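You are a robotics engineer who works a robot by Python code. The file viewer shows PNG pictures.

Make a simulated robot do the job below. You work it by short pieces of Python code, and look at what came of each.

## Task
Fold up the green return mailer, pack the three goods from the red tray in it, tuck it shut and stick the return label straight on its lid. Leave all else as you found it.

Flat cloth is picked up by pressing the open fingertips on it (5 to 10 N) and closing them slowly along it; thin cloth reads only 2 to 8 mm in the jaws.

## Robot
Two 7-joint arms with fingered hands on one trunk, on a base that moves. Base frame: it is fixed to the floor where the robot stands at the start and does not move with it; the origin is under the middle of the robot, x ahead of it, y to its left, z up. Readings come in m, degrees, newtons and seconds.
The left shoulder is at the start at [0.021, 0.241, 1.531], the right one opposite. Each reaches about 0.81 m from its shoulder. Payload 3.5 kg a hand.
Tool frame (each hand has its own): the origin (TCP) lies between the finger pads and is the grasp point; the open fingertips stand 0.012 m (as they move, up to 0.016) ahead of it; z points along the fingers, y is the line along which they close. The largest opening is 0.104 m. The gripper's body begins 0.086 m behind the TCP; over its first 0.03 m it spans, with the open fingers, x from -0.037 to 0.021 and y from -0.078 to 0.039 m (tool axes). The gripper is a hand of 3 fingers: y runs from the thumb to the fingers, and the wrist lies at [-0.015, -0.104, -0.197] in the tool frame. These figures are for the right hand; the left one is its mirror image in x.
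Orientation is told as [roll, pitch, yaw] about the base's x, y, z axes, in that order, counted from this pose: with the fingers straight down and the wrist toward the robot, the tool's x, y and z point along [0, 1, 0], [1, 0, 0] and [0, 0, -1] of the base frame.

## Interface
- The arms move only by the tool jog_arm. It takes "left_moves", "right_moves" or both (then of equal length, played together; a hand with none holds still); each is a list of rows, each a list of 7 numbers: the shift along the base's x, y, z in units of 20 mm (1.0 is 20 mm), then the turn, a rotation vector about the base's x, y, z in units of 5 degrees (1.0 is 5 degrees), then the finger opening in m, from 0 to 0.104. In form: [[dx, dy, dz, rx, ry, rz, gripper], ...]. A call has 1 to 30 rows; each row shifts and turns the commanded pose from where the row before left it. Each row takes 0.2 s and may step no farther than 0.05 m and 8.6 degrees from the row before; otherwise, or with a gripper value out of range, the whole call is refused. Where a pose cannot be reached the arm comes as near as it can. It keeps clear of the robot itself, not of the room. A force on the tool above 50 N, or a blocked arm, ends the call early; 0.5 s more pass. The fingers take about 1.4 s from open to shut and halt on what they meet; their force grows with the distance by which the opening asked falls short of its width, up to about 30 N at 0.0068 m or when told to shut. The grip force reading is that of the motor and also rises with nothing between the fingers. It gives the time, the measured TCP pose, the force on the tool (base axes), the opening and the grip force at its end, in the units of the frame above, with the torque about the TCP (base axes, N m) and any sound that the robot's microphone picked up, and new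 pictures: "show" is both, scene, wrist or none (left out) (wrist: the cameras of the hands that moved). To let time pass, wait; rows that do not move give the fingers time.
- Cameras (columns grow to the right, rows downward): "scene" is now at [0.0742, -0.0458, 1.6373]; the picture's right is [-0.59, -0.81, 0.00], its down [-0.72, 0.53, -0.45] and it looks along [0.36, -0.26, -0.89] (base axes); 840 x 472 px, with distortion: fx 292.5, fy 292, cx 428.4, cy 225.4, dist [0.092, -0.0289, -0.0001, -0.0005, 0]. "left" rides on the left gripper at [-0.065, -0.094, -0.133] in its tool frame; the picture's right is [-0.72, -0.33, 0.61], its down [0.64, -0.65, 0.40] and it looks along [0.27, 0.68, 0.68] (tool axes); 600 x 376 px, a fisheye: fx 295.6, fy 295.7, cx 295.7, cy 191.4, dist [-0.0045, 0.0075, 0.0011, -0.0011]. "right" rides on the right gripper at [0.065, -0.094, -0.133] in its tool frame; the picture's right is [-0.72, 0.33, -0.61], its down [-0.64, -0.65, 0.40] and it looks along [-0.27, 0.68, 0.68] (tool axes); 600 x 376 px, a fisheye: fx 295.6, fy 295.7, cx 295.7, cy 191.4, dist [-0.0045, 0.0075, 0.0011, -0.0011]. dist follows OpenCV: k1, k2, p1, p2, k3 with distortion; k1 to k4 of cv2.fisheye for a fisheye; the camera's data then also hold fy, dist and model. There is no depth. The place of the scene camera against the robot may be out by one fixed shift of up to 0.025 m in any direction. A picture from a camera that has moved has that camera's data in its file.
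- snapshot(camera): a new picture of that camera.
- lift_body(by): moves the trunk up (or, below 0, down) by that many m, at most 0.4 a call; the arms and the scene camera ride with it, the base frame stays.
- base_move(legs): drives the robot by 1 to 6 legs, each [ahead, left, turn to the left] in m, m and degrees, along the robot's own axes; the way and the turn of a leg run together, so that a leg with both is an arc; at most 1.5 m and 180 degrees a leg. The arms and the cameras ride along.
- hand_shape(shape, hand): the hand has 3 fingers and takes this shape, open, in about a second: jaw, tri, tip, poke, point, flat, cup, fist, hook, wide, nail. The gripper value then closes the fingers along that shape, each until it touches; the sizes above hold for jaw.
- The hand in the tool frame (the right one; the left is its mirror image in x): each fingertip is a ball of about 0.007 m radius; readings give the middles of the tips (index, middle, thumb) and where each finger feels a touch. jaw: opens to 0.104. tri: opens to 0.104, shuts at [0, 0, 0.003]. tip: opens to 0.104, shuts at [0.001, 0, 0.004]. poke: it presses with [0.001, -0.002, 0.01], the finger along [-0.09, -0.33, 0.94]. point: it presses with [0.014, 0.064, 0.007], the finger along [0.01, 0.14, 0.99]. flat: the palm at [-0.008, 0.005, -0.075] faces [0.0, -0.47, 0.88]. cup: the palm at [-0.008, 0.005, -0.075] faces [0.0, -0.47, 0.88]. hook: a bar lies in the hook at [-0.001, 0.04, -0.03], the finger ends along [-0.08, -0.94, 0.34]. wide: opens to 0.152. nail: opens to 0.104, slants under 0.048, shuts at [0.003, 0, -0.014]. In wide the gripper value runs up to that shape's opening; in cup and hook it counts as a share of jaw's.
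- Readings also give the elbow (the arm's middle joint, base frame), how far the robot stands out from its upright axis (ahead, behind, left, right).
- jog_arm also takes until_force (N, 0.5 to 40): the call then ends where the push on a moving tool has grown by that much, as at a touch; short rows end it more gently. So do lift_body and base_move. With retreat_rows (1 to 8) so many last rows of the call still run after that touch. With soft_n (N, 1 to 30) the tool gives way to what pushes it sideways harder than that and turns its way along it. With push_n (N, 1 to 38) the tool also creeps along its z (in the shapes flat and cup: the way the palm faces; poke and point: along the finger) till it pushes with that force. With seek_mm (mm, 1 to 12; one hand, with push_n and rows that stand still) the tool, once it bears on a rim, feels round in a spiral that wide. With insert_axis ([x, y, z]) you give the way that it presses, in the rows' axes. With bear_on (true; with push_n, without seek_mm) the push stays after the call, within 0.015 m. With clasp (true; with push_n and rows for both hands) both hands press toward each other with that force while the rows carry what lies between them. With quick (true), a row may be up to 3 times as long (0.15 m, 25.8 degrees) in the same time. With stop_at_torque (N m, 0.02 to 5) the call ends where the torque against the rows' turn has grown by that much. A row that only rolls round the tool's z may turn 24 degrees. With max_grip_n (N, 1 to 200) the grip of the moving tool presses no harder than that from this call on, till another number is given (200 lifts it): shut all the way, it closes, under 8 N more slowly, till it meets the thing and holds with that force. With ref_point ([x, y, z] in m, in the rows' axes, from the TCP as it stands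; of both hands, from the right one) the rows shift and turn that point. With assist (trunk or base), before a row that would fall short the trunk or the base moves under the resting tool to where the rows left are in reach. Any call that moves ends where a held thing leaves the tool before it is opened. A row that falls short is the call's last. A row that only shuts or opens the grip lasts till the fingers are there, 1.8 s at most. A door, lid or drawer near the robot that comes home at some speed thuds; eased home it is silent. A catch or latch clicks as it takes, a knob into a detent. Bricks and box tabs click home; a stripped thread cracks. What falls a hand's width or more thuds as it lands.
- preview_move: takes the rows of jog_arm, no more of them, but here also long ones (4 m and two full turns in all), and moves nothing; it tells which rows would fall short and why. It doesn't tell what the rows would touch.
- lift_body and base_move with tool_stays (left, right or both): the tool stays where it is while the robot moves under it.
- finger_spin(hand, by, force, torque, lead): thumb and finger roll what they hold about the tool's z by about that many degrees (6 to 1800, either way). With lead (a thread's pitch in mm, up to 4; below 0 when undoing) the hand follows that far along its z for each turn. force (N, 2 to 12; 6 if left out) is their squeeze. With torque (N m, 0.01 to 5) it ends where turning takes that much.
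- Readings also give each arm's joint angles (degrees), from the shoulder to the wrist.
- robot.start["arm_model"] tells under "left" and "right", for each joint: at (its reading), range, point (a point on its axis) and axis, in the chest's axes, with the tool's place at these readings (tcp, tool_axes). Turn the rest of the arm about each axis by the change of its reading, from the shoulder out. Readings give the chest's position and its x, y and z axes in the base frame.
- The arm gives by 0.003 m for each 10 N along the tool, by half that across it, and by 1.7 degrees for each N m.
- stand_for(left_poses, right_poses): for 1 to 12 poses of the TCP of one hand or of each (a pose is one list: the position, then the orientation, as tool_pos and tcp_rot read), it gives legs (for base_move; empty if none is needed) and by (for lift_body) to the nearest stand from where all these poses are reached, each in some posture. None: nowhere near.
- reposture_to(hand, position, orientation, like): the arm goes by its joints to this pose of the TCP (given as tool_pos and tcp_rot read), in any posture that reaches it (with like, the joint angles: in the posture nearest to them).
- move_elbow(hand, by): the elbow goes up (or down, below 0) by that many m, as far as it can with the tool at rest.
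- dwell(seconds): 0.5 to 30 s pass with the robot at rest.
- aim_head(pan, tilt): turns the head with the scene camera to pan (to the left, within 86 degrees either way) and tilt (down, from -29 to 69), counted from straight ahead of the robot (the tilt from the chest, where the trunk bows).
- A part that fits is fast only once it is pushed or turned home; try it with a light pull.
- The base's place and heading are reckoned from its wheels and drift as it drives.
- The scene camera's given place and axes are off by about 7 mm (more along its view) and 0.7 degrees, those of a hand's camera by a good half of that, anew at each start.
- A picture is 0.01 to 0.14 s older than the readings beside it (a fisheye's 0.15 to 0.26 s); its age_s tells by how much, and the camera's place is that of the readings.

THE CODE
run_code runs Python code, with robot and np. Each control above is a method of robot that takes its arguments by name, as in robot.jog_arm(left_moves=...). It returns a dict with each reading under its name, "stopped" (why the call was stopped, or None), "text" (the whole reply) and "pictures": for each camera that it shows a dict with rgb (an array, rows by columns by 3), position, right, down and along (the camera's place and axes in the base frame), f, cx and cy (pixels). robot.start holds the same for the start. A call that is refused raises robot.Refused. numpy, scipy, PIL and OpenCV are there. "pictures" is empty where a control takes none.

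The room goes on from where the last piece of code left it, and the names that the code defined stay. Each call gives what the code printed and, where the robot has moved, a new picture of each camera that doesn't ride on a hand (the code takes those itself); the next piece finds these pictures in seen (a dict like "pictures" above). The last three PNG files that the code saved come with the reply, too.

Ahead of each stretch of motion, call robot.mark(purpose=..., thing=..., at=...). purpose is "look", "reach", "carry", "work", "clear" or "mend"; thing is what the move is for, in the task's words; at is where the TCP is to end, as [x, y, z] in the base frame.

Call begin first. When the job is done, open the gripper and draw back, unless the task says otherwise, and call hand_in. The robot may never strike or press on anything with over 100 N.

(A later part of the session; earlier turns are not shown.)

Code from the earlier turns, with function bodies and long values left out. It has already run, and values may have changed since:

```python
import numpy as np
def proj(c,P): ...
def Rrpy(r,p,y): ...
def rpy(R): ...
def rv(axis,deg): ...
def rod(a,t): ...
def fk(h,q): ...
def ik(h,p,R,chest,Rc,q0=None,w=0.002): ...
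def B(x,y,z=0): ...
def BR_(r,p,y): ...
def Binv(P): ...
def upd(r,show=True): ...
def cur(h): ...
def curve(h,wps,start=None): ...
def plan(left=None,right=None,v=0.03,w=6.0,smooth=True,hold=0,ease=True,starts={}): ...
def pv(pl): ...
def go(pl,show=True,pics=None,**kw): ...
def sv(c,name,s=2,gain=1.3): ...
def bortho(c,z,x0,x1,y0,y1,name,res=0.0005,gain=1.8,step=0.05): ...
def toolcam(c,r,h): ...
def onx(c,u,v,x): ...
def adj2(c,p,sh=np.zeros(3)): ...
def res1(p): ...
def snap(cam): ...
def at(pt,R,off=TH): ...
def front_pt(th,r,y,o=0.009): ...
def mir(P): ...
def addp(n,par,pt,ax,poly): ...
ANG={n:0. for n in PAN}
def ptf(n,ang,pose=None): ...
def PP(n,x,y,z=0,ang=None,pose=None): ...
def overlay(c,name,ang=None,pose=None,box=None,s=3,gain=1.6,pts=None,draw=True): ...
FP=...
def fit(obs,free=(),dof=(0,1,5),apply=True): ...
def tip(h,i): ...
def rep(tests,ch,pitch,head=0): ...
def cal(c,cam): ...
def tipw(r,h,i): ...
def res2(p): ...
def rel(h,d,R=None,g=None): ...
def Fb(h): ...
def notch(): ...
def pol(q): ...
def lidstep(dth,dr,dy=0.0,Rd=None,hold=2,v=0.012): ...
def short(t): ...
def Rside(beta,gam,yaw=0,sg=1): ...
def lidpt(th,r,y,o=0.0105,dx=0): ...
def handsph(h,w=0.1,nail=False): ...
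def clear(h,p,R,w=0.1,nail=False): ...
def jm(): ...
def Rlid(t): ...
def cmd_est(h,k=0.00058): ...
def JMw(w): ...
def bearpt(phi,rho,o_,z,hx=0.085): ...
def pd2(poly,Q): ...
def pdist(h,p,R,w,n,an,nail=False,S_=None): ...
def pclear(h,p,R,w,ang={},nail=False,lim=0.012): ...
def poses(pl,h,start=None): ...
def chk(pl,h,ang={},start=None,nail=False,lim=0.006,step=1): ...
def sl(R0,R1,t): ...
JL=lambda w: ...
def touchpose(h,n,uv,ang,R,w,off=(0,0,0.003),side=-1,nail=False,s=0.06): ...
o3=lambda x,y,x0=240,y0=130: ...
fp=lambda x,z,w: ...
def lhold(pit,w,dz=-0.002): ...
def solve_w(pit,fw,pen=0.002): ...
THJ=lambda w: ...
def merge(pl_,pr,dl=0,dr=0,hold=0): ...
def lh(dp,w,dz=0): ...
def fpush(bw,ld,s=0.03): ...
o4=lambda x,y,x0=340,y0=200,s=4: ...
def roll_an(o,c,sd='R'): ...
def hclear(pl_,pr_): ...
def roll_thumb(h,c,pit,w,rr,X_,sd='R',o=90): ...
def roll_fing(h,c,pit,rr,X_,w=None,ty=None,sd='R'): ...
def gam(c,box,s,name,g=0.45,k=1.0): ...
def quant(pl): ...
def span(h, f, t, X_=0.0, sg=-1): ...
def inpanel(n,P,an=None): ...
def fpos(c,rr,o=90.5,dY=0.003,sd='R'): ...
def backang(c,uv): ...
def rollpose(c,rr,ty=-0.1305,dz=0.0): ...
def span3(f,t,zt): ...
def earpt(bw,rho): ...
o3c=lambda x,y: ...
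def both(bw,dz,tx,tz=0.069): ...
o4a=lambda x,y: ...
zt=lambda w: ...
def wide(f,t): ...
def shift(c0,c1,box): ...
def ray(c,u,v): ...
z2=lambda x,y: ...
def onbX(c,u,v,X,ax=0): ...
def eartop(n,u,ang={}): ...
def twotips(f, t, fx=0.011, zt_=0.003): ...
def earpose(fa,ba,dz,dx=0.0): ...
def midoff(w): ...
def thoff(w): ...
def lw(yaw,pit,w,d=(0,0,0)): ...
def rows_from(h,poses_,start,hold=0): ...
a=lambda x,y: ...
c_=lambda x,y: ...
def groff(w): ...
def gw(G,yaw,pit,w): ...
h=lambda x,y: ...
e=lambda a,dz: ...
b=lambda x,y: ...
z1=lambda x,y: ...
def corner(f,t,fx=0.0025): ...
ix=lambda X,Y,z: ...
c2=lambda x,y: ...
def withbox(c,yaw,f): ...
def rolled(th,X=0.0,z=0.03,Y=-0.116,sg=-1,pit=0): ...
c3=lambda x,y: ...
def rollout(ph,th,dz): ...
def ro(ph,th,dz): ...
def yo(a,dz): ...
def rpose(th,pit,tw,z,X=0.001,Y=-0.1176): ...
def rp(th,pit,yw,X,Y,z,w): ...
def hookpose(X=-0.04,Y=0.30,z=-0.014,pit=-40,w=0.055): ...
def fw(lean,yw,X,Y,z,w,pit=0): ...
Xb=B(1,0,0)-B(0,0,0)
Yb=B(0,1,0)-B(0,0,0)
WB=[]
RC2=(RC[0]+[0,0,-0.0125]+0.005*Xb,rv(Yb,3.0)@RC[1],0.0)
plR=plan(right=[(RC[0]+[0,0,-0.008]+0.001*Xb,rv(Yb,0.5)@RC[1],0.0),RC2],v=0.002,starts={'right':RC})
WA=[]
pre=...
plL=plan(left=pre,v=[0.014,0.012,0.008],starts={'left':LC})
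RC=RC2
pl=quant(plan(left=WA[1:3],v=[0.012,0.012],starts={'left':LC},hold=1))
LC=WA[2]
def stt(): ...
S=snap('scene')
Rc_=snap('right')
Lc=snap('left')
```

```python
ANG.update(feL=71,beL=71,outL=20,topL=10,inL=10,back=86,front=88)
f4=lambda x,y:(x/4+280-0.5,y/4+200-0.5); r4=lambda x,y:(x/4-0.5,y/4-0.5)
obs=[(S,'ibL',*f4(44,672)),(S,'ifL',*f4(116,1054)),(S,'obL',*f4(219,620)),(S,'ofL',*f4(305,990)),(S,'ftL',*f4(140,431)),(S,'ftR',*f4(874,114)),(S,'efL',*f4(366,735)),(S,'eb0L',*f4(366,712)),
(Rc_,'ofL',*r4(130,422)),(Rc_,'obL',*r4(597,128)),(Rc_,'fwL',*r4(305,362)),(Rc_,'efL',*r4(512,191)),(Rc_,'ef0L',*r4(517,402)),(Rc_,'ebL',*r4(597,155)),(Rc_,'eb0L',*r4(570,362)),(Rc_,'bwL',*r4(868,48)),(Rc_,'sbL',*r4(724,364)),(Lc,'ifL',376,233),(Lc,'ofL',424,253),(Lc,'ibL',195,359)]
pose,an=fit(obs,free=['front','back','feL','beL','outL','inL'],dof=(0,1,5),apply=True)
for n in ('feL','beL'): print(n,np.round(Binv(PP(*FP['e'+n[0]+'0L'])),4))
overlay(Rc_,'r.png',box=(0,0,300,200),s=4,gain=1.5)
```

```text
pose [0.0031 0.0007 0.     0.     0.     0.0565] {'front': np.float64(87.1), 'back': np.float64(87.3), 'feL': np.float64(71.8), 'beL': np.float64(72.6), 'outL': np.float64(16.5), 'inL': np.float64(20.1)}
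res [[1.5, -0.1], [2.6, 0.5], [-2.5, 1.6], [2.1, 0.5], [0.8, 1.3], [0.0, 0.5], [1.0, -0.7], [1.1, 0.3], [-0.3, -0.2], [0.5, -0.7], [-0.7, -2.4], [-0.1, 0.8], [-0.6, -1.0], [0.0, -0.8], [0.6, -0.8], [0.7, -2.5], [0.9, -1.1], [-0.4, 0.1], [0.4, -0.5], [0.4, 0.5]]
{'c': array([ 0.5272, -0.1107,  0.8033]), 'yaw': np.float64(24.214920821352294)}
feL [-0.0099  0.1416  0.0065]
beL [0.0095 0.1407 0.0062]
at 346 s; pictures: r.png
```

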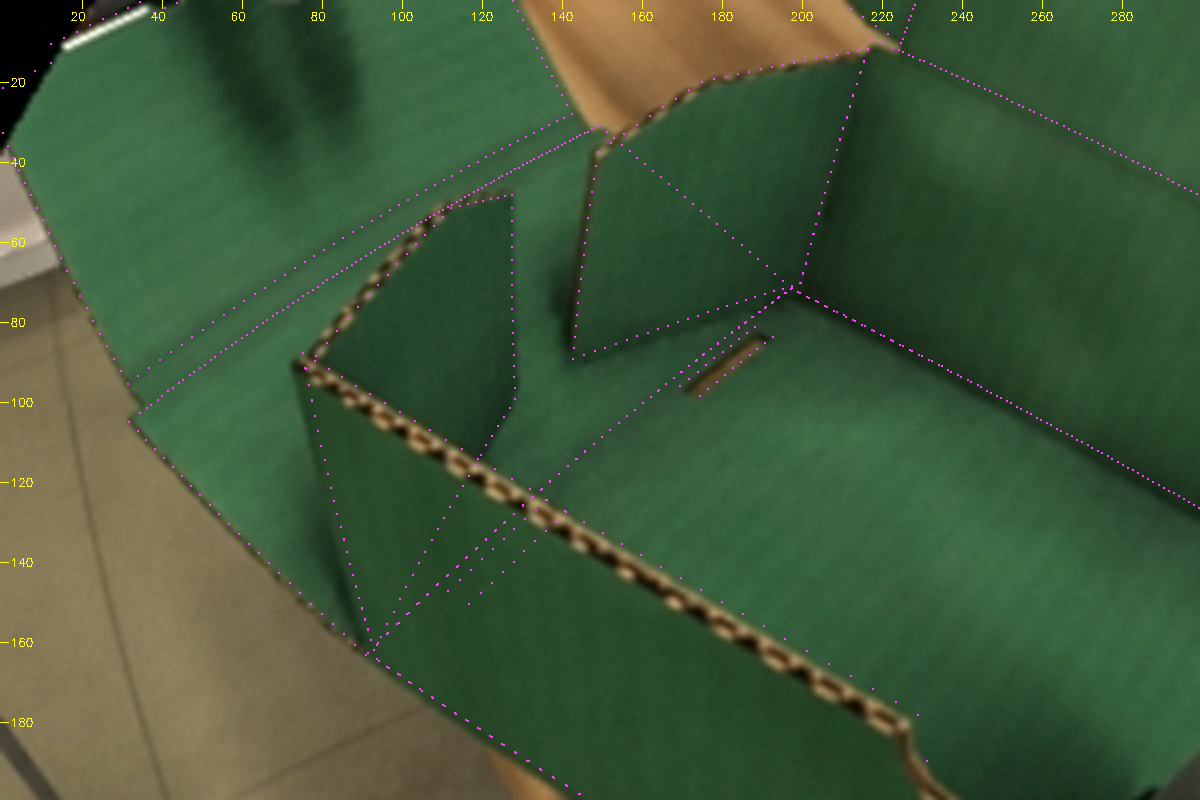

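```python
ANG.update(topL=14,inL=16)
print(inpanel('inL',tip('left',2)))
def thp(r_,ph,X_,pit,w=0.055):
    R=BR_(0,pit,-90); return (at(B(X_,0.1215+r_*np.cos(np.radians(ph)),r_*np.sin(np.radians(ph))),R,THJ(w)),R,w)
W=[thp(0.134,33,-0.022,-38),thp(0.128,41,-0.02,-35)]
for o,c in [(20,62),(45,12)]:
    an={'outL':o,'topL':c/2,'inL':c/2}; p,R,w=W[-1]; print(o,c,inpanel('inL',p+R@THJ(w),an),pclear('left',p,R,w,an))
pl=quant(plan(left=W,v=0.008,starts={'left':LC},hold=2))
r=go(pl); LC=W[-1]; stt()
S=snap('scene'); Rc_=snap('right'); Lc=snap('left'); ANG.update(outL=40,topL=8,inL=8,feL=88,beL=88)
overlay(S,'s.png',box=(280,200,560,472),s=4,gain=1.6); overlay(Rc_,'r.png',box=(0,0,300,200),s=4,gain=1.5); overlay(Lc,'l.png',s=2,gain=1.5)
```

```text
[-0.0239  0.2606 -0.0108]
20 62 [-0.02    0.2603 -0.0117] {'inL': (0.0012, 40)}
45 12 [-0.02    0.2463 -0.0184] {'inL': (0.0079, 40)}
stopped: None | t 348.2
left pos [0.428, 0.056, 0.908] box [-0.0221  0.1927  0.1047] rot [0.2, -35.0, -66.1] F [0.6, 2.6, -1.0] T [0.04, 0.01, -0.03] w 0.0541 gf 0.0 q [19.2, 60.0, -81.9, 110.0, 34.7, 16.8, -4.6]
right pos [0.4672, -0.1711, 0.848] box [-0.0795 -0.0305  0.0447] rot [15.4, 2.2, 23.0] F [-5.9, -5.5, 22.5] T [0.05, 0.02, -0.01] w 0.0004 gf 30.5 q [15.3, 47.7, -67.3, 112.4, 11.5, -39.2, 56.9]
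  > left_mean force: [-0.14, 1.89, -1.46]
  > left_touch: [-, -, [0.0001, -0.0295, 0.0049]]
  > right_mean force: [-5.71, -5.93, 21.4]
  > right_touch: [[0.0058, -0.0009, 0.0032], [-0.0117, 0.0002, 0.0021], [0.0002, -0.0037, 0.0015]]
  > left joints allow a turn about the tool's z of: [230.0, -70.0]
FL [ 0.6  1.8 -1.5] FR [-7.6 -3.1 21.4] L [[-0.0282, 0.1625, 0.121], [-0.0116, 0.1632, 0.1207], [-0.0214, 0.2196, 0.0819]] R [[-0.0776, -0.0237, 0.0432], [-0.0758, -0.0407, 0.0395], [-0.0873, -0.03, 0.0426]]
at 348 s; pictures: scene, s.png, r.png, l.png
```

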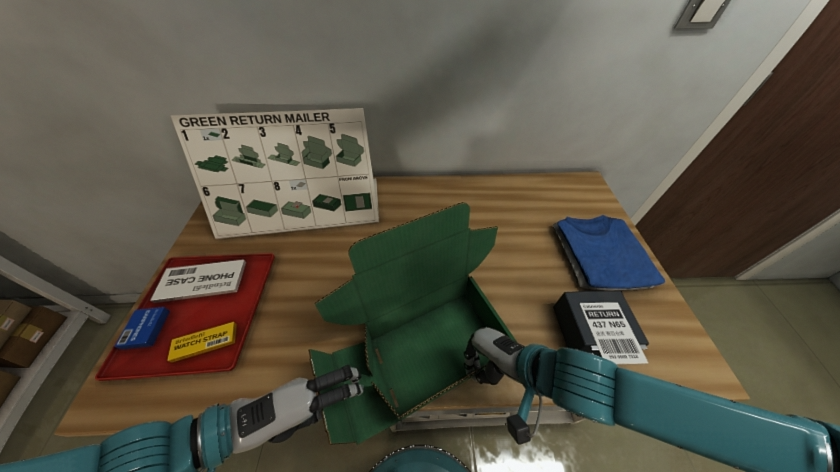

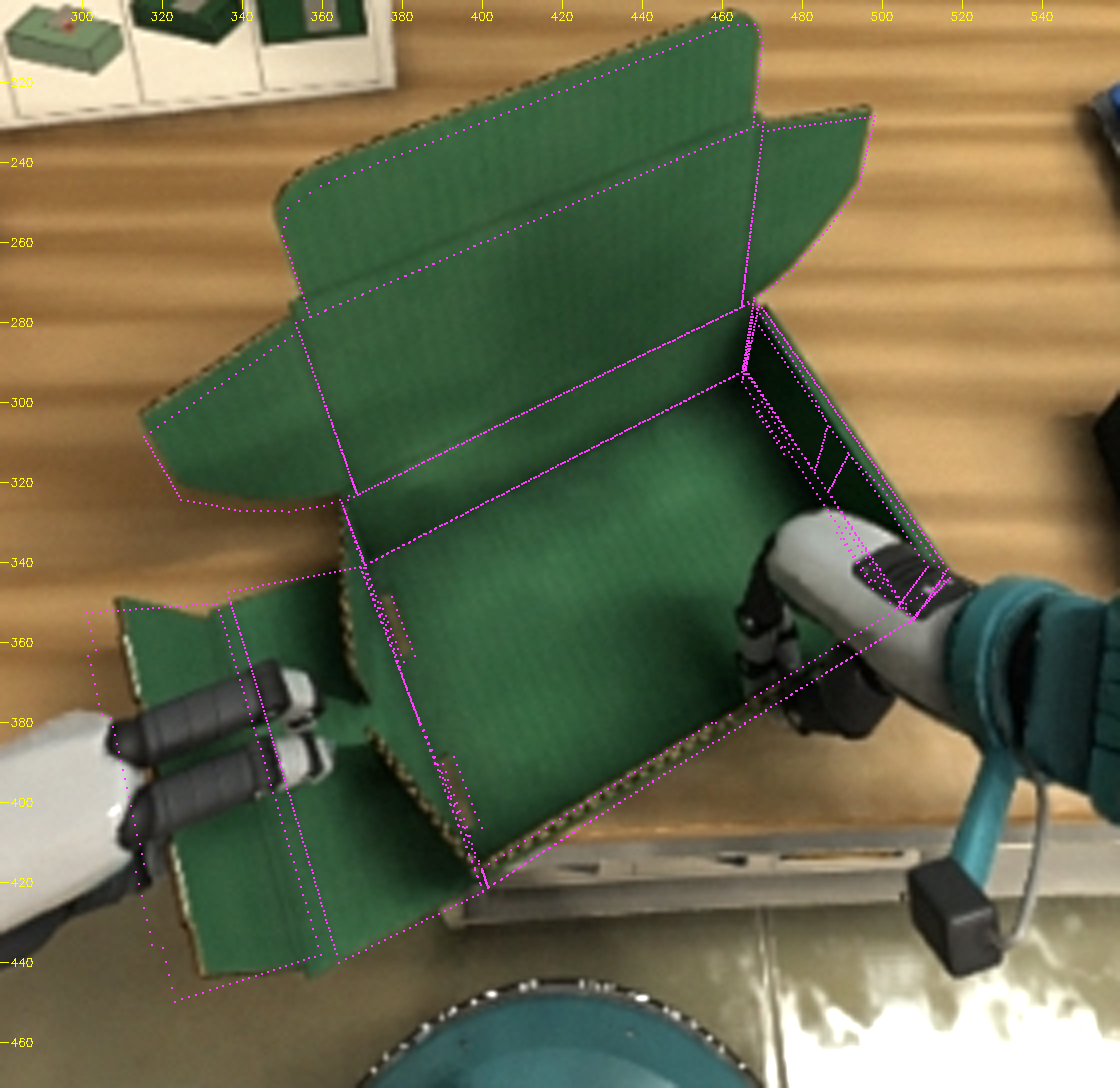

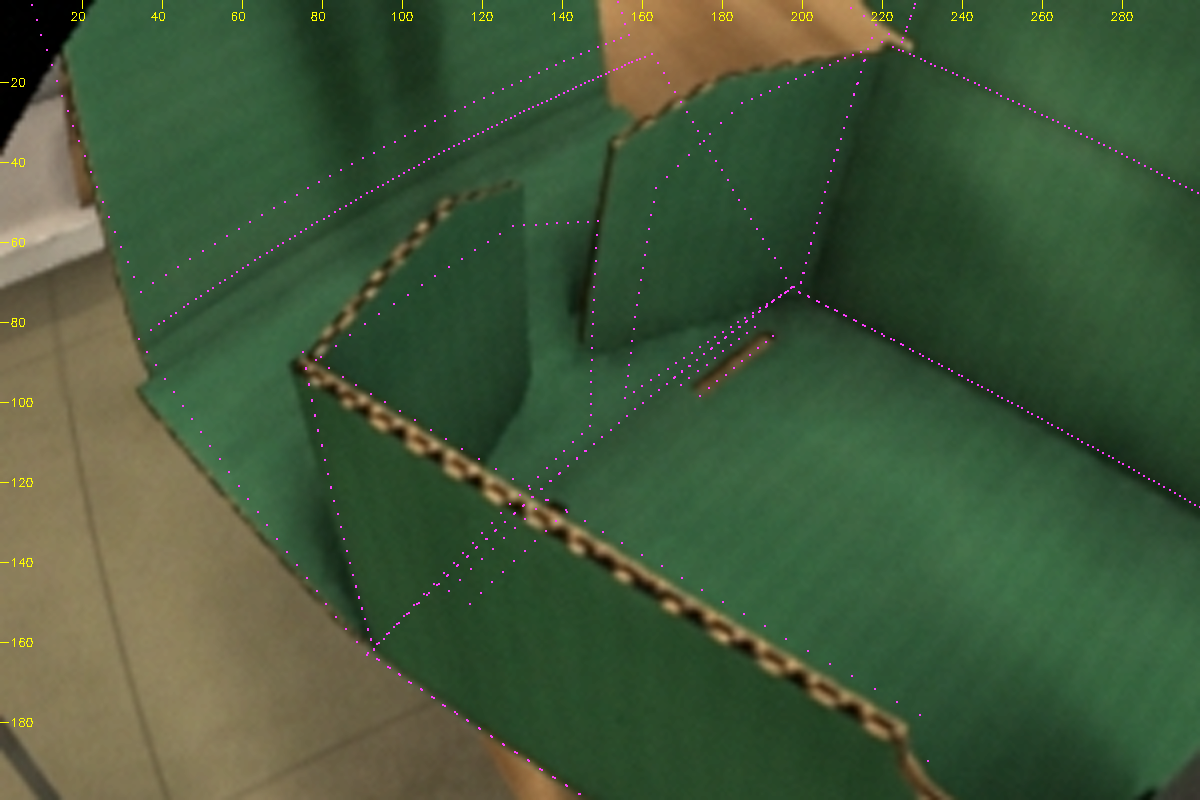

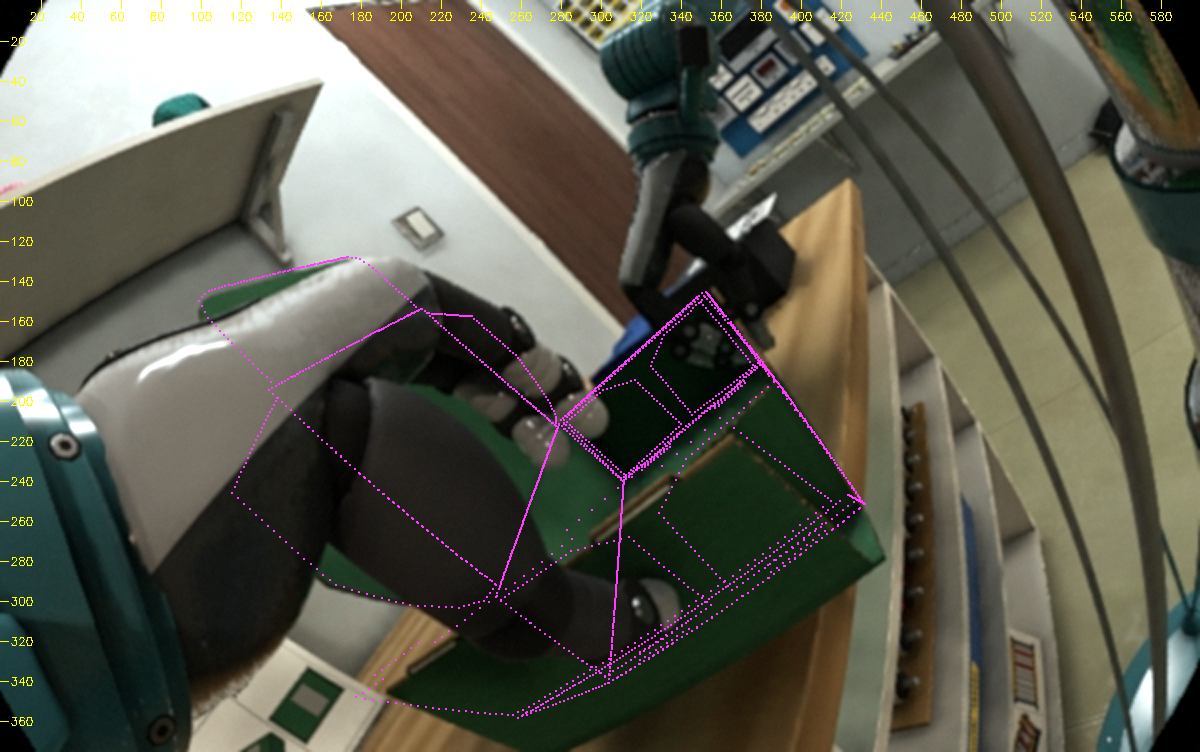

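```python
ANG.update(feL=73,beL=73,outL=24,topL=26,inL=26,back=85,front=87)
obs=[(S,'ibL',*f4(116,598)),(S,'ifL',*f4(203,975)),(S,'obL',*f4(222,606)),(S,'ofL',*f4(308,974)),(S,'ftL',*f4(138,413)),(S,'ftR',*f4(870,106)),(S,'efL',*f4(368,731)),(S,'eb0L',*f4(368,702)),
(Rc_,'ofL',*r4(139,390)),(Rc_,'obL',*r4(622,105)),(Rc_,'fwL',*r4(305,362)),(Rc_,'efL',*r4(523,182)),(Rc_,'ef0L',*r4(531,377)),(Rc_,'ebL',*r4(615,143)),(Rc_,'eb0L',*r4(583,350)),(Rc_,'bwL',*r4(885,46)),(Rc_,'sbL',*r4(734,364)),(Lc,'ifL',367,216),(Lc,'ofL',442,279),(Lc,'ibL',194,345),(Lc,'FL',*proj(Lc,B(-0.0785,0.1215))[0])]
pose,an=fit(obs[:-1],free=['front','back','feL','beL','outL','inL'],dof=(0,1,2,3,4,5),apply=False)
pose,an=fit(obs[:-1],free=['front','back','feL','beL','outL','inL'],dof=(0,1,5),apply=True)
for n in ('feL','beL'): print(n,np.round(Binv(PP(*FP['e'+n[0]+'0L'])),4),np.round(Binv(PP(*FP['e'+n[0]+'L'])),4))
print(inpanel('inL',tip('left',2)))
overlay(Rc_,'r.png',box=(0,0,300,200),s=4,gain=1.5); overlay(Rc_,'r2.png',s=2,gain=1.5)
```

```text
pose [ 0.0016 -0.0004 -0.0013  0.1249 -0.2776 -0.4693] {'front': np.float64(85.2), 'back': np.float64(85.3), 'feL': np.float64(72.8), 'beL': np.float64(72.9), 'outL': np.float64(22.7), 'inL': np.float64(27.3)}
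res [[1.8, 0.0], [2.3, -0.3], [-2.5, 1.3], [1.7, 1.0], [1.1, 0.7], [-0.4, 0.6], [1.3, -0.8], [0.5, 0.8], [0.1, 0.6], [-0.6, -0.5], [-0.9, 0.0], [-0.6, 2.0], [-0.7, 3.2], [0.3, -0.8], [0.1, -0.2], [0.1, -2.0], [0.5, -1.4], [-1.2, 3.1], [-0.7, -0.5], [-0.5, 0.4]]
pose [ 0.0014 -0.0011  0.      0.      0.     -0.3792] {'front': np.float64(84.4), 'back': np.float64(85.7), 'feL': np.float64(72.9), 'beL': np.float64(72.8), 'outL': np.float64(22.1), 'inL': np.float64(28.1)}
res [[1.8, 0.1], [2.4, -0.4], [-2.4, 1.5], [2.0, 1.1], [1.2, 1.0], [-0.1, 0.3], [1.6, -0.8], [0.7, 0.9], [-0.1, 0.5], [-0.8, -0.2], [-1.9, -0.6], [-0.7, 0.6], [-0.4, 2.1], [0.2, -1.0], [0.2, -0.2], [0.3, -2.4], [0.9, -1.6], [-1.7, 2.3], [-0.8, -1.6], [-0.1, 0.7]]
{'c': array([ 0.5289, -0.1111,  0.8033]), 'yaw': np.float64(23.835761472332724)}
feL [-0.0098  0.1403  0.0097] [-0.0152  0.1403  0.0645]
beL [0.0097 0.1405 0.0082] [0.0138 0.1405 0.063 ]
[-0.0243  0.2576 -0.0103]
at 348 s; pictures: r.png, r2.png
```

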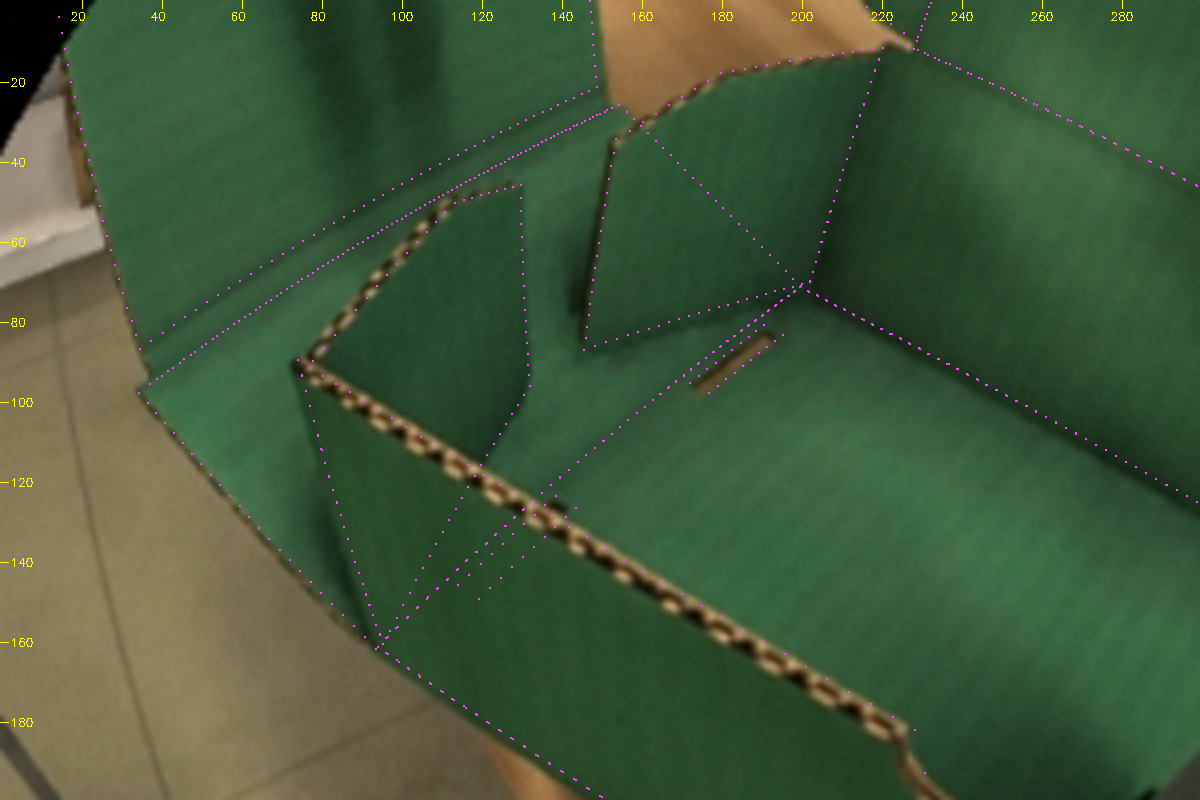

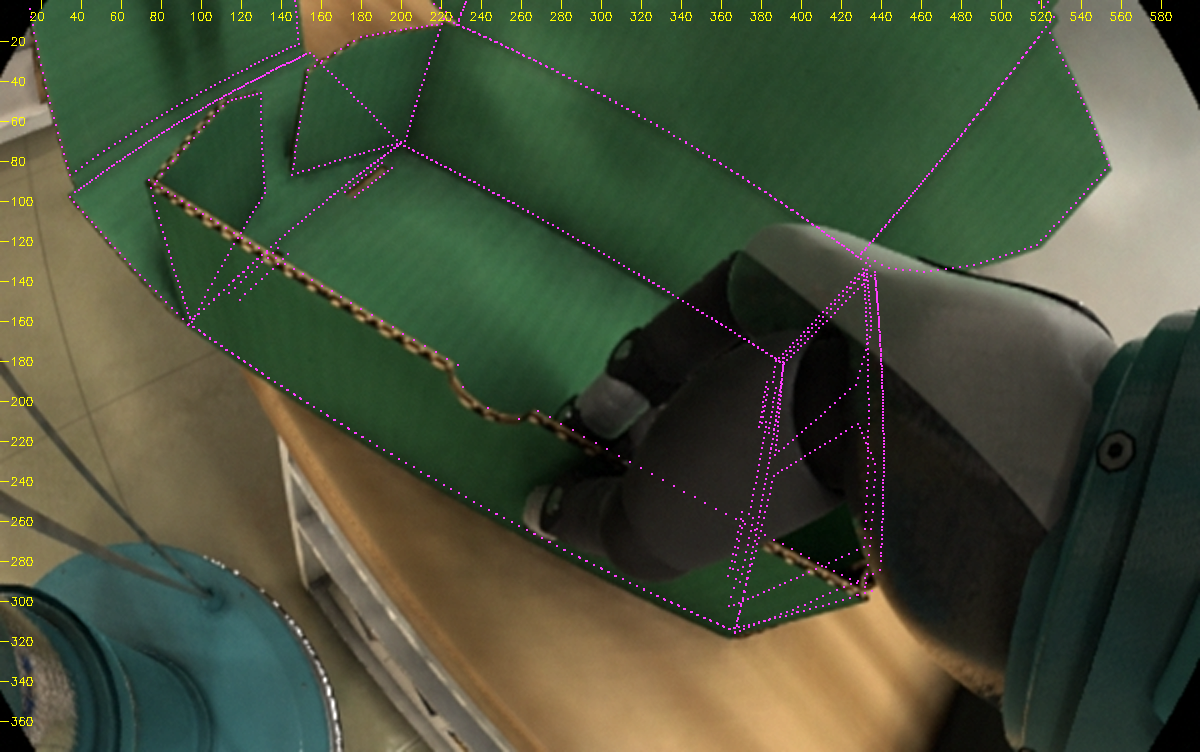

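```python
Xb=B(1,0,0)-B(0,0,0); Yb=B(0,1,0)-B(0,0,0)
FLAT={'outL':2,'topL':3,'inL':3,'feL':72,'beL':72,'back':85.3,'front':89}
def LR(lean,pit,yw=-90): return rv(Yb,-lean)@BR_(0,pit,yw)
def thw(X,Y,z,R,w): return (at(B(X,Y,z),R,THJ(w)),R,w)
w_=0.046
W1=[thw(-0.021,0.246,0.078,LR(0,-34),0.055),thw(-0.015,0.258,0.102,LR(0,-28),0.055),thw(0.02,0.195,0.10,LR(8,-14),0.05),thw(0.031,0.163,0.072,LR(12,-8),w_)]
W2=[]; es=[72,95,120,142,158]
for e_,ln in zip(es,[12,14,16,18,19]):
    an={**FLAT,'beL':e_}; R=LR(ln,-8)
    p=touchpose('left','beL',(0.0785+0.049,0.119+0.052),an,R,w_,off=THJ(w_),s=0.014); W2.append((p,R,w_))
    print(e_,np.round(Binv(p+R@THJ(w_)),4),pclear('left',p,R,w_,an,lim=0.01),hclear((p,R,w_),(*cur('right'),0.0)))
pl=quant(plan(left=W1+W2,v=[0.012,0.014,0.02,0.016,0.01,0.01,0.01,0.009,0.007],w=5,starts={'left':LC},hold=1)); pv(pl)
for i,(p,R,g) in enumerate(poses(pl,'left',LC)):
    if 4<i<17: print(i,np.round(Binv(p+R@THJ(g)),3),pclear('left',p,R,g,FLAT,lim=0.006))
```

```text
72 [0.0365 0.1451 0.0526] {'beL': (0.0, 40)} 0.114
95 [0.03   0.1249 0.0532] {'beL': (-0.0, 40)} 0.093
120 [0.0324 0.1021 0.053 ] {'beL': (0.0, 40)} 0.076
142 [0.0424 0.0845 0.0521] {'beL': (0.0, 40)} 0.07
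158 [0.0534 0.0747 0.0512] {'beL': (-0.0, 40)} 0.073
24 rows: every row is in reach
left fingertips at the last pose, as now bent (base frame): [[0.564, -0.082, 0.858], [0.579, -0.076, 0.864], [0.544, -0.016, 0.852]]
5 [-0.003  0.239  0.104] {}
6 [0.009 0.217 0.103] {}
7 [0.019 0.197 0.1  ] {}
8 [0.024 0.183 0.094] {}
9 [0.028 0.172 0.083] {}
10 [0.031 0.163 0.072] {}
11 [0.034 0.156 0.063] {}
12 [0.036 0.15  0.055] {'beL': (0.0044, 40)}
13 [0.036 0.143 0.053] {'beL': (-0.0021, 40)}
14 [0.033 0.133 0.053] {'beL': (-0.0085, 38)}
15 [0.03  0.124 0.053] {'beL': (-0.0023, 37)}
16 [0.03  0.113 0.053] {'beL': (0.0058, 35)}
at 348 s; pictures: scene
```

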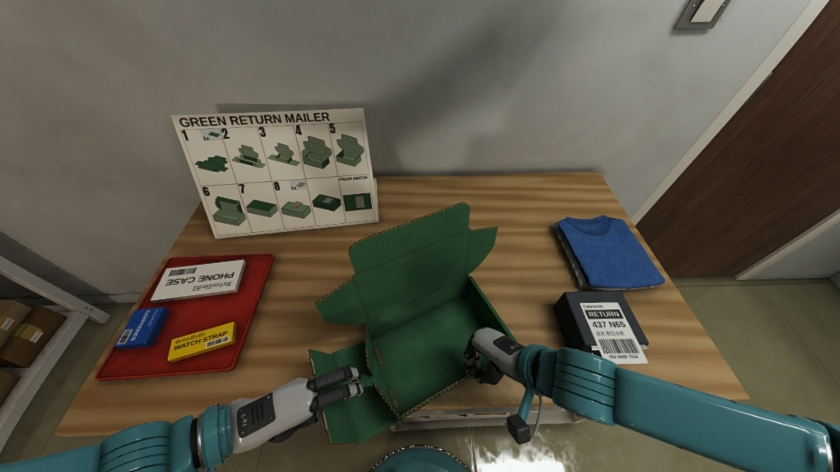

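```python
Wa=W1+[thw(0.035,0.154,0.056,LR(12,-8),w_)]
pl=quant(plan(left=Wa,v=[0.012,0.014,0.02,0.016,0.01],w=5,starts={'left':LC}))
robot.mark(purpose='mend',thing='back left ear of the green return mailer',at=[float(x) for x in W2[-1][0]])
r=go(pl); LC=Wa[-1]; stt()
S=snap('scene'); Rc_=snap('right'); Lc=snap('left'); ANG.update(FLAT)
overlay(S,'s.png',box=(280,200,560,472),s=4,gain=1.6); overlay(Rc_,'r.png',s=2,gain=1.5); overlay(Lc,'l.png',s=2,gain=1.5)
```

```text
stopped: None | t 351.4
left pos [0.5071, 0.0164, 0.8658] box [0.0316 0.1254 0.0625] rot [12.0, -7.9, -67.9] F [0.9, -0.4, 0.2] T [-0.02, 0.01, 0.0] w 0.0466 gf 0.0 q [16.4, 37.9, -62.4, 108.2, 23.4, -35.2, -7.6]
right pos [0.4677, -0.17, 0.8483] box [-0.0798 -0.0291  0.045 ] rot [15.5, 2.2, 23.0] F [-5.6, -4.9, 21.6] T [0.01, 0.03, -0.04] w 0.0004 gf 30.0 q [15.4, 47.5, -67.3, 112.1, 11.6, -39.1, 56.8]
  > right_touch: [[0.0062, -0.0007, 0.0027], [-0.0107, -0.0002, 0.0023], [-0.0004, -0.0043, 0.002]]
  > left joints allow a turn about the tool's z of: [240.0, -60.0]
FL [ 0.7 -0.7  0.2] FR [-7.1 -2.2 21.6] L [[0.0264, 0.0955, 0.0615], [0.0414, 0.0951, 0.0644], [0.0338, 0.1554, 0.0552]] R [[-0.078, -0.0223, 0.0435], [-0.0761, -0.0393, 0.0398], [-0.0876, -0.0287, 0.0429]]
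at 351 s; pictures: scene, s.png, r.png, l.png
```

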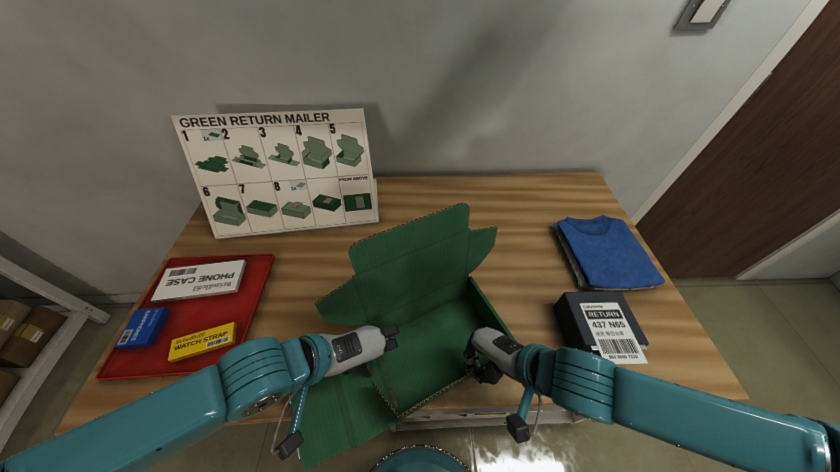

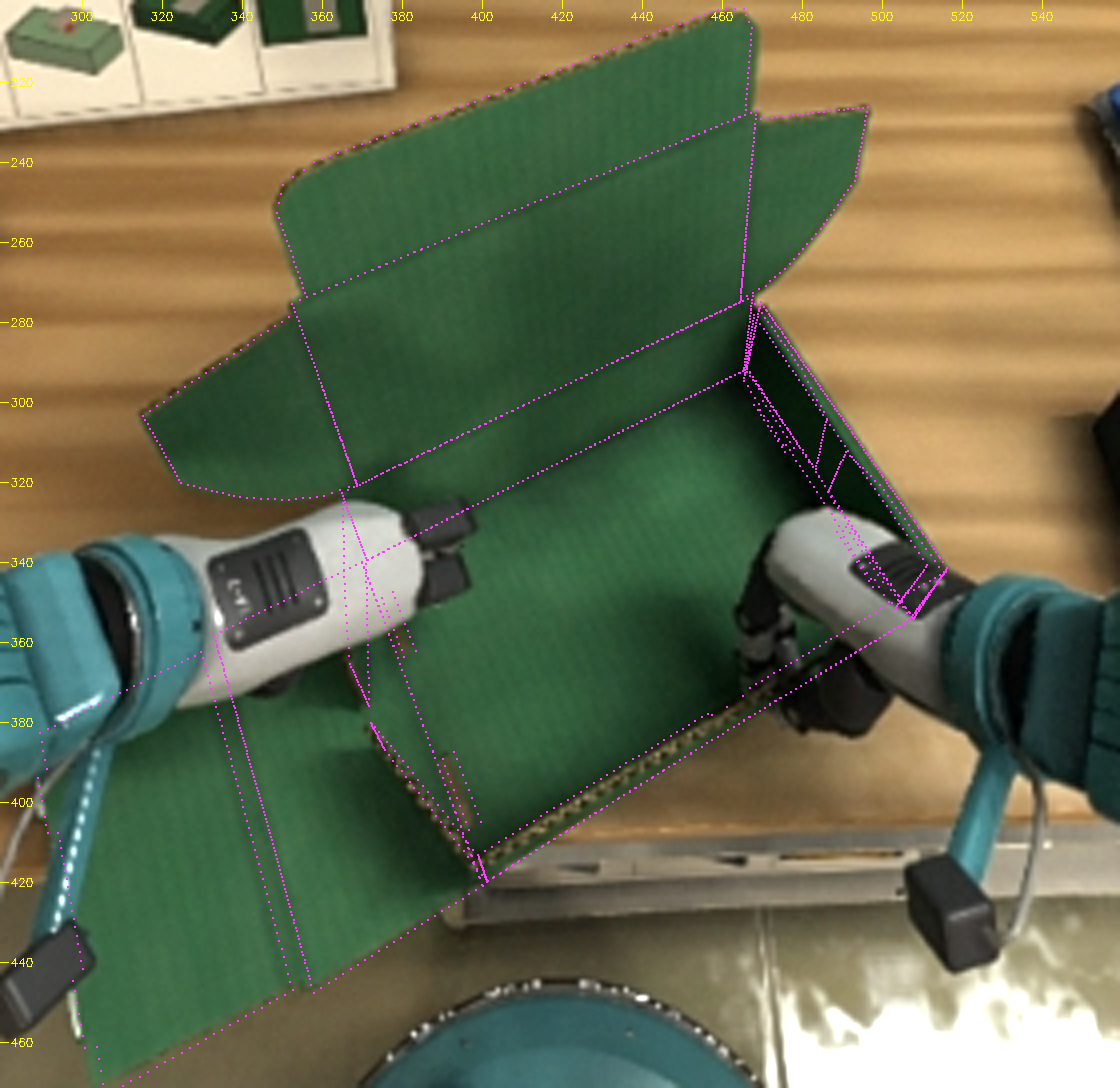

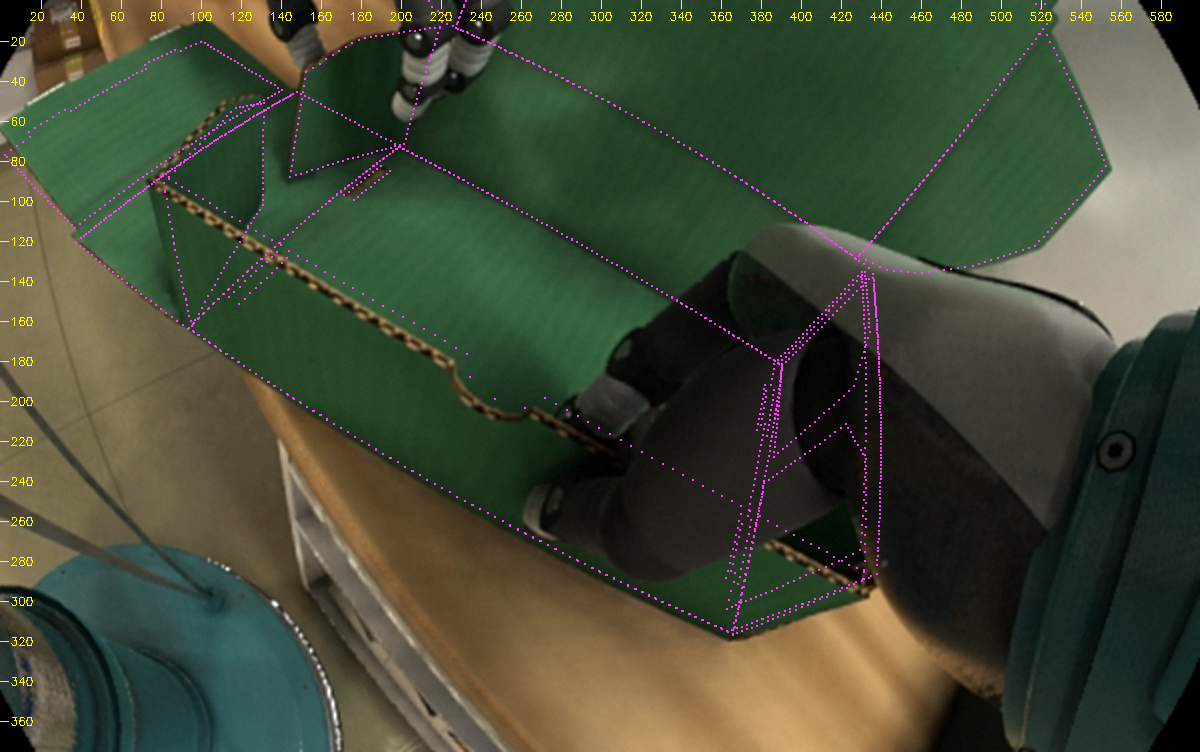

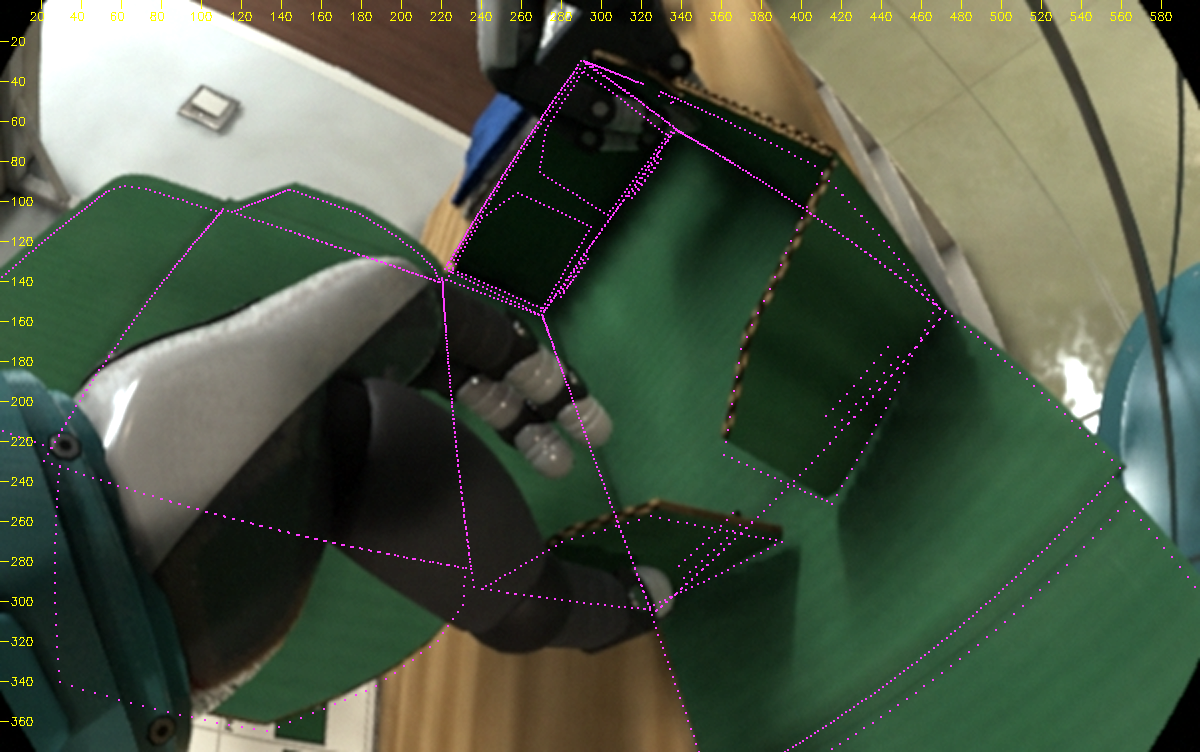

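```python
off=-0.002*Yb
Wf=[(p+off,R,w) for p,R,w in W2[1:]]
Wf[-1]=(Wf[-1][0]+0.002*Xb,Wf[-1][1],w_)
pl=quant(plan(left=Wf,v=[0.012,0.011,0.009,0.007],w=5,starts={'left':LC},hold=1))
r=go(pl); LC=Wf[-1]; stt()
S=snap('scene'); Rc_=snap('right'); Lc=snap('left'); ANG.update(beL=158,front=85.5)
overlay(Rc_,'r.png',box=(0,0,300,200),s=4,gain=1.5); overlay(Lc,'l.png',s=2,gain=1.8)
```

```text
stopped: None | t 354.1
left pos [0.5584, -0.0493, 0.8601] box [0.0519 0.0446 0.0568] rot [19.3, -7.6, -69.1] F [-0.6, -0.4, 0.5] T [-0.03, -0.01, 0.03] w 0.0457 gf 0.1 q [20.0, 22.4, -62.4, 96.1, 13.2, -38.3, -8.6]
right pos [0.4679, -0.1699, 0.8483] box [-0.0796 -0.0291  0.045 ] rot [15.5, 2.2, 23.0] F [-2.8, -3.5, 21.2] T [0.03, 0.03, 0.0] w 0.0004 gf 30.0 q [15.4, 47.5, -67.3, 112.1, 11.6, -39.1, 56.8]
  > left_touch: [-, -, [0.0049, -0.0326, 0.0094]]
  > right_touch: [[0.0057, -0.001, 0.0028], [-0.0114, -0.0002, 0.0021], [-0.0004, -0.0028, 0.0015]]
  > left joints allow a turn about the tool's z of: [220.0, -40.0]
FL [-0.7 -0.1  0.5] FR [-4.  -2.1 21.2] L [[0.0468, 0.0147, 0.0552], [0.0614, 0.0142, 0.06], [0.0541, 0.074, 0.0502]] R [[-0.0777, -0.0223, 0.0435], [-0.0758, -0.0393, 0.0398], [-0.0874, -0.0287, 0.0429]]
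at 354 s; pictures: scene, r.png, l.png
```

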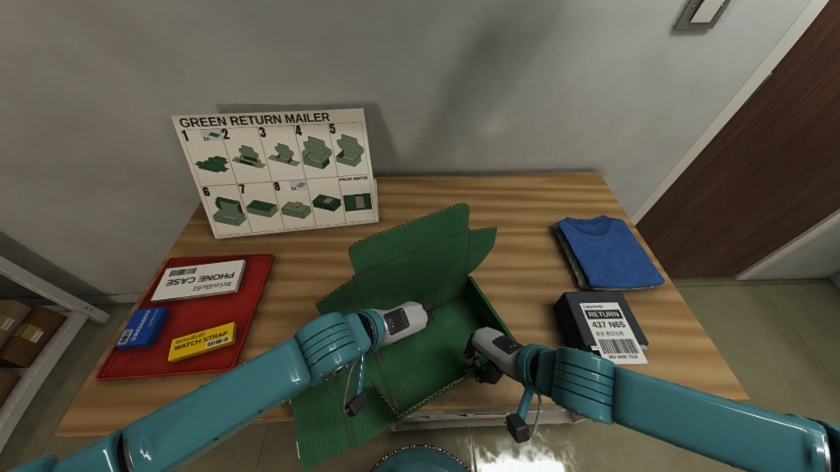

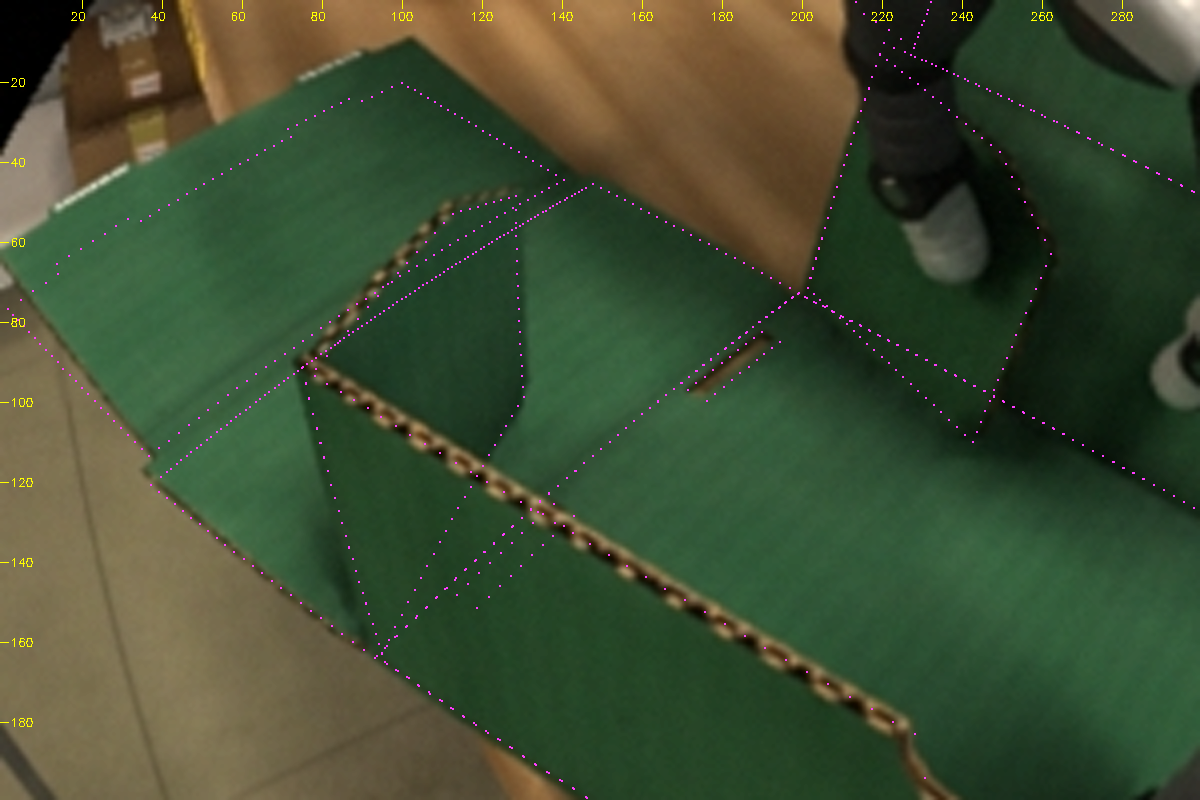

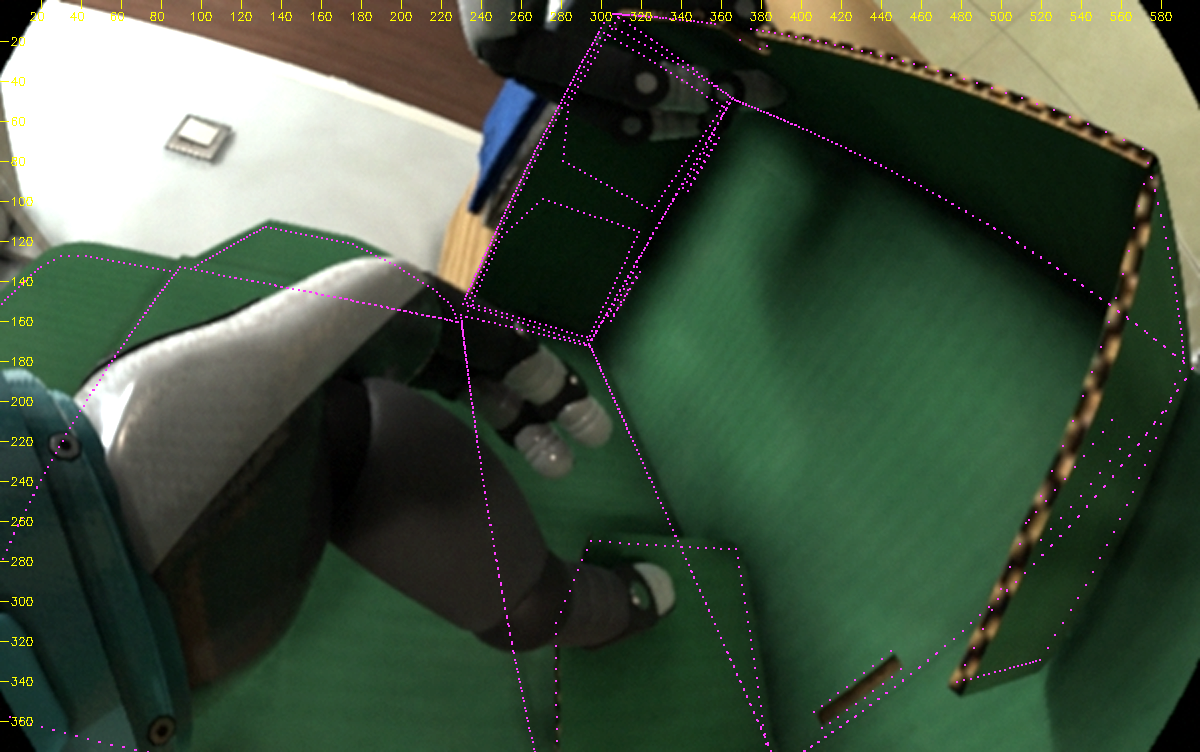

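```python
Wb=[]
for e_,ln,pit,w in [(138,17,-7,0.046),(112,14,-5,0.042),(95,12,-2,0.022)]:
    an={**FLAT,'beL':e_}; R=LR(ln,pit)
    p=touchpose('left','beL',(0.0785+0.049,0.119+0.051),an,R,w,off=THJ(w),s=0.014); Wb.append((p+off,R,w)); print(e_,np.round(Binv(p),4),pclear('left',p,R,w,an,lim=0.01))
Pp=B(0.031,0.118,0.052); Rp_=LR(12,0)
pl=quant(plan(left=Wb+[(Pp,Rp_,0.008)],v=[0.011,0.011,0.008,0.005],w=5,starts={'left':LC}))
Wp=[(Pp,Rp_,0.0),(Pp+B(-0.002,0,-0.002)-B(0,0,0),LR(13.5,0),0.0),(Pp+B(-0.0045,0,-0.0045)-B(0,0,0),LR(15.5,0),0.0),(Pp+B(-0.0065,0,-0.0065)-B(0,0,0),LR(17,0),0.0)]
pl['left_moves']+=rows_from('left',Wp,(Pp,Rp_),hold=1)['left_moves']
robot.mark(purpose='mend',thing='back wall of the green return mailer',at=[float(x) for x in Wp[-1][0]])
r=go(pl,max_grip_n=10); LC=Wp[-1]; stt()
S=snap('scene'); Rc_=snap('right'); Lc=snap('left'); ANG.update(beL=90,back=90)
overlay(S,'s.png',box=(280,190,560,472),s=4,gain=1.6); overlay(Rc_,'r.png',s=2,gain=1.5); overlay(Lc,'l.png',s=2,gain=1.8)
```

```text
138 [0.0391 0.0586 0.0577] {'beL': (0.0, 40)}
112 [0.0304 0.0819 0.0573] {'beL': (-0.0, 40)}
95 [0.0304 0.1071 0.0556] {'beL': (-0.0, 40)}
stopped: None | t 358.2
left pos [0.5035, 0.0067, 0.8491] box [0.0243 0.118  0.0458] rot [17.0, -0.1, -66.3] F [2.1, 1.8, 3.7] T [0.01, -0.02, 0.02] w 0.0056 gf 9.9 q [13.6, 30.4, -61.7, 107.0, 10.2, -47.2, -4.9]
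right pos [0.468, -0.1698, 0.8482] box [-0.0794 -0.0291  0.0449] rot [15.5, 2.2, 23.0] F [-3.6, -3.5, 19.7] T [0.03, 0.02, -0.02] w 0.0004 gf 29.7 q [15.4, 47.5, -67.3, 112.0, 11.6, -39.0, 56.8]
  > left_touch: [[-0.0064, 0.0025, 0.0034], [0.0102, 0.0012, 0.0026], [-0.0005, -0.0021, 0.0019]]
  > right_touch: [[0.0067, -0.001, 0.0029], [-0.0117, 0.0003, 0.0011], [-0.0001, -0.0034, 0.0021]]
  > left joints allow a turn about the tool's z of: [230.0, -60.0]
FL [2.6 0.8 3.7] FR [-4.7 -1.7 19.7] L [[0.0189, 0.1108, 0.0411], [0.0358, 0.1121, 0.0461], [0.0247, 0.1252, 0.044]] R [[-0.0776, -0.0223, 0.0434], [-0.0757, -0.0392, 0.0397], [-0.0872, -0.0286, 0.0428]]
at 358 s; pictures: scene, s.png, r.png, l.png
```

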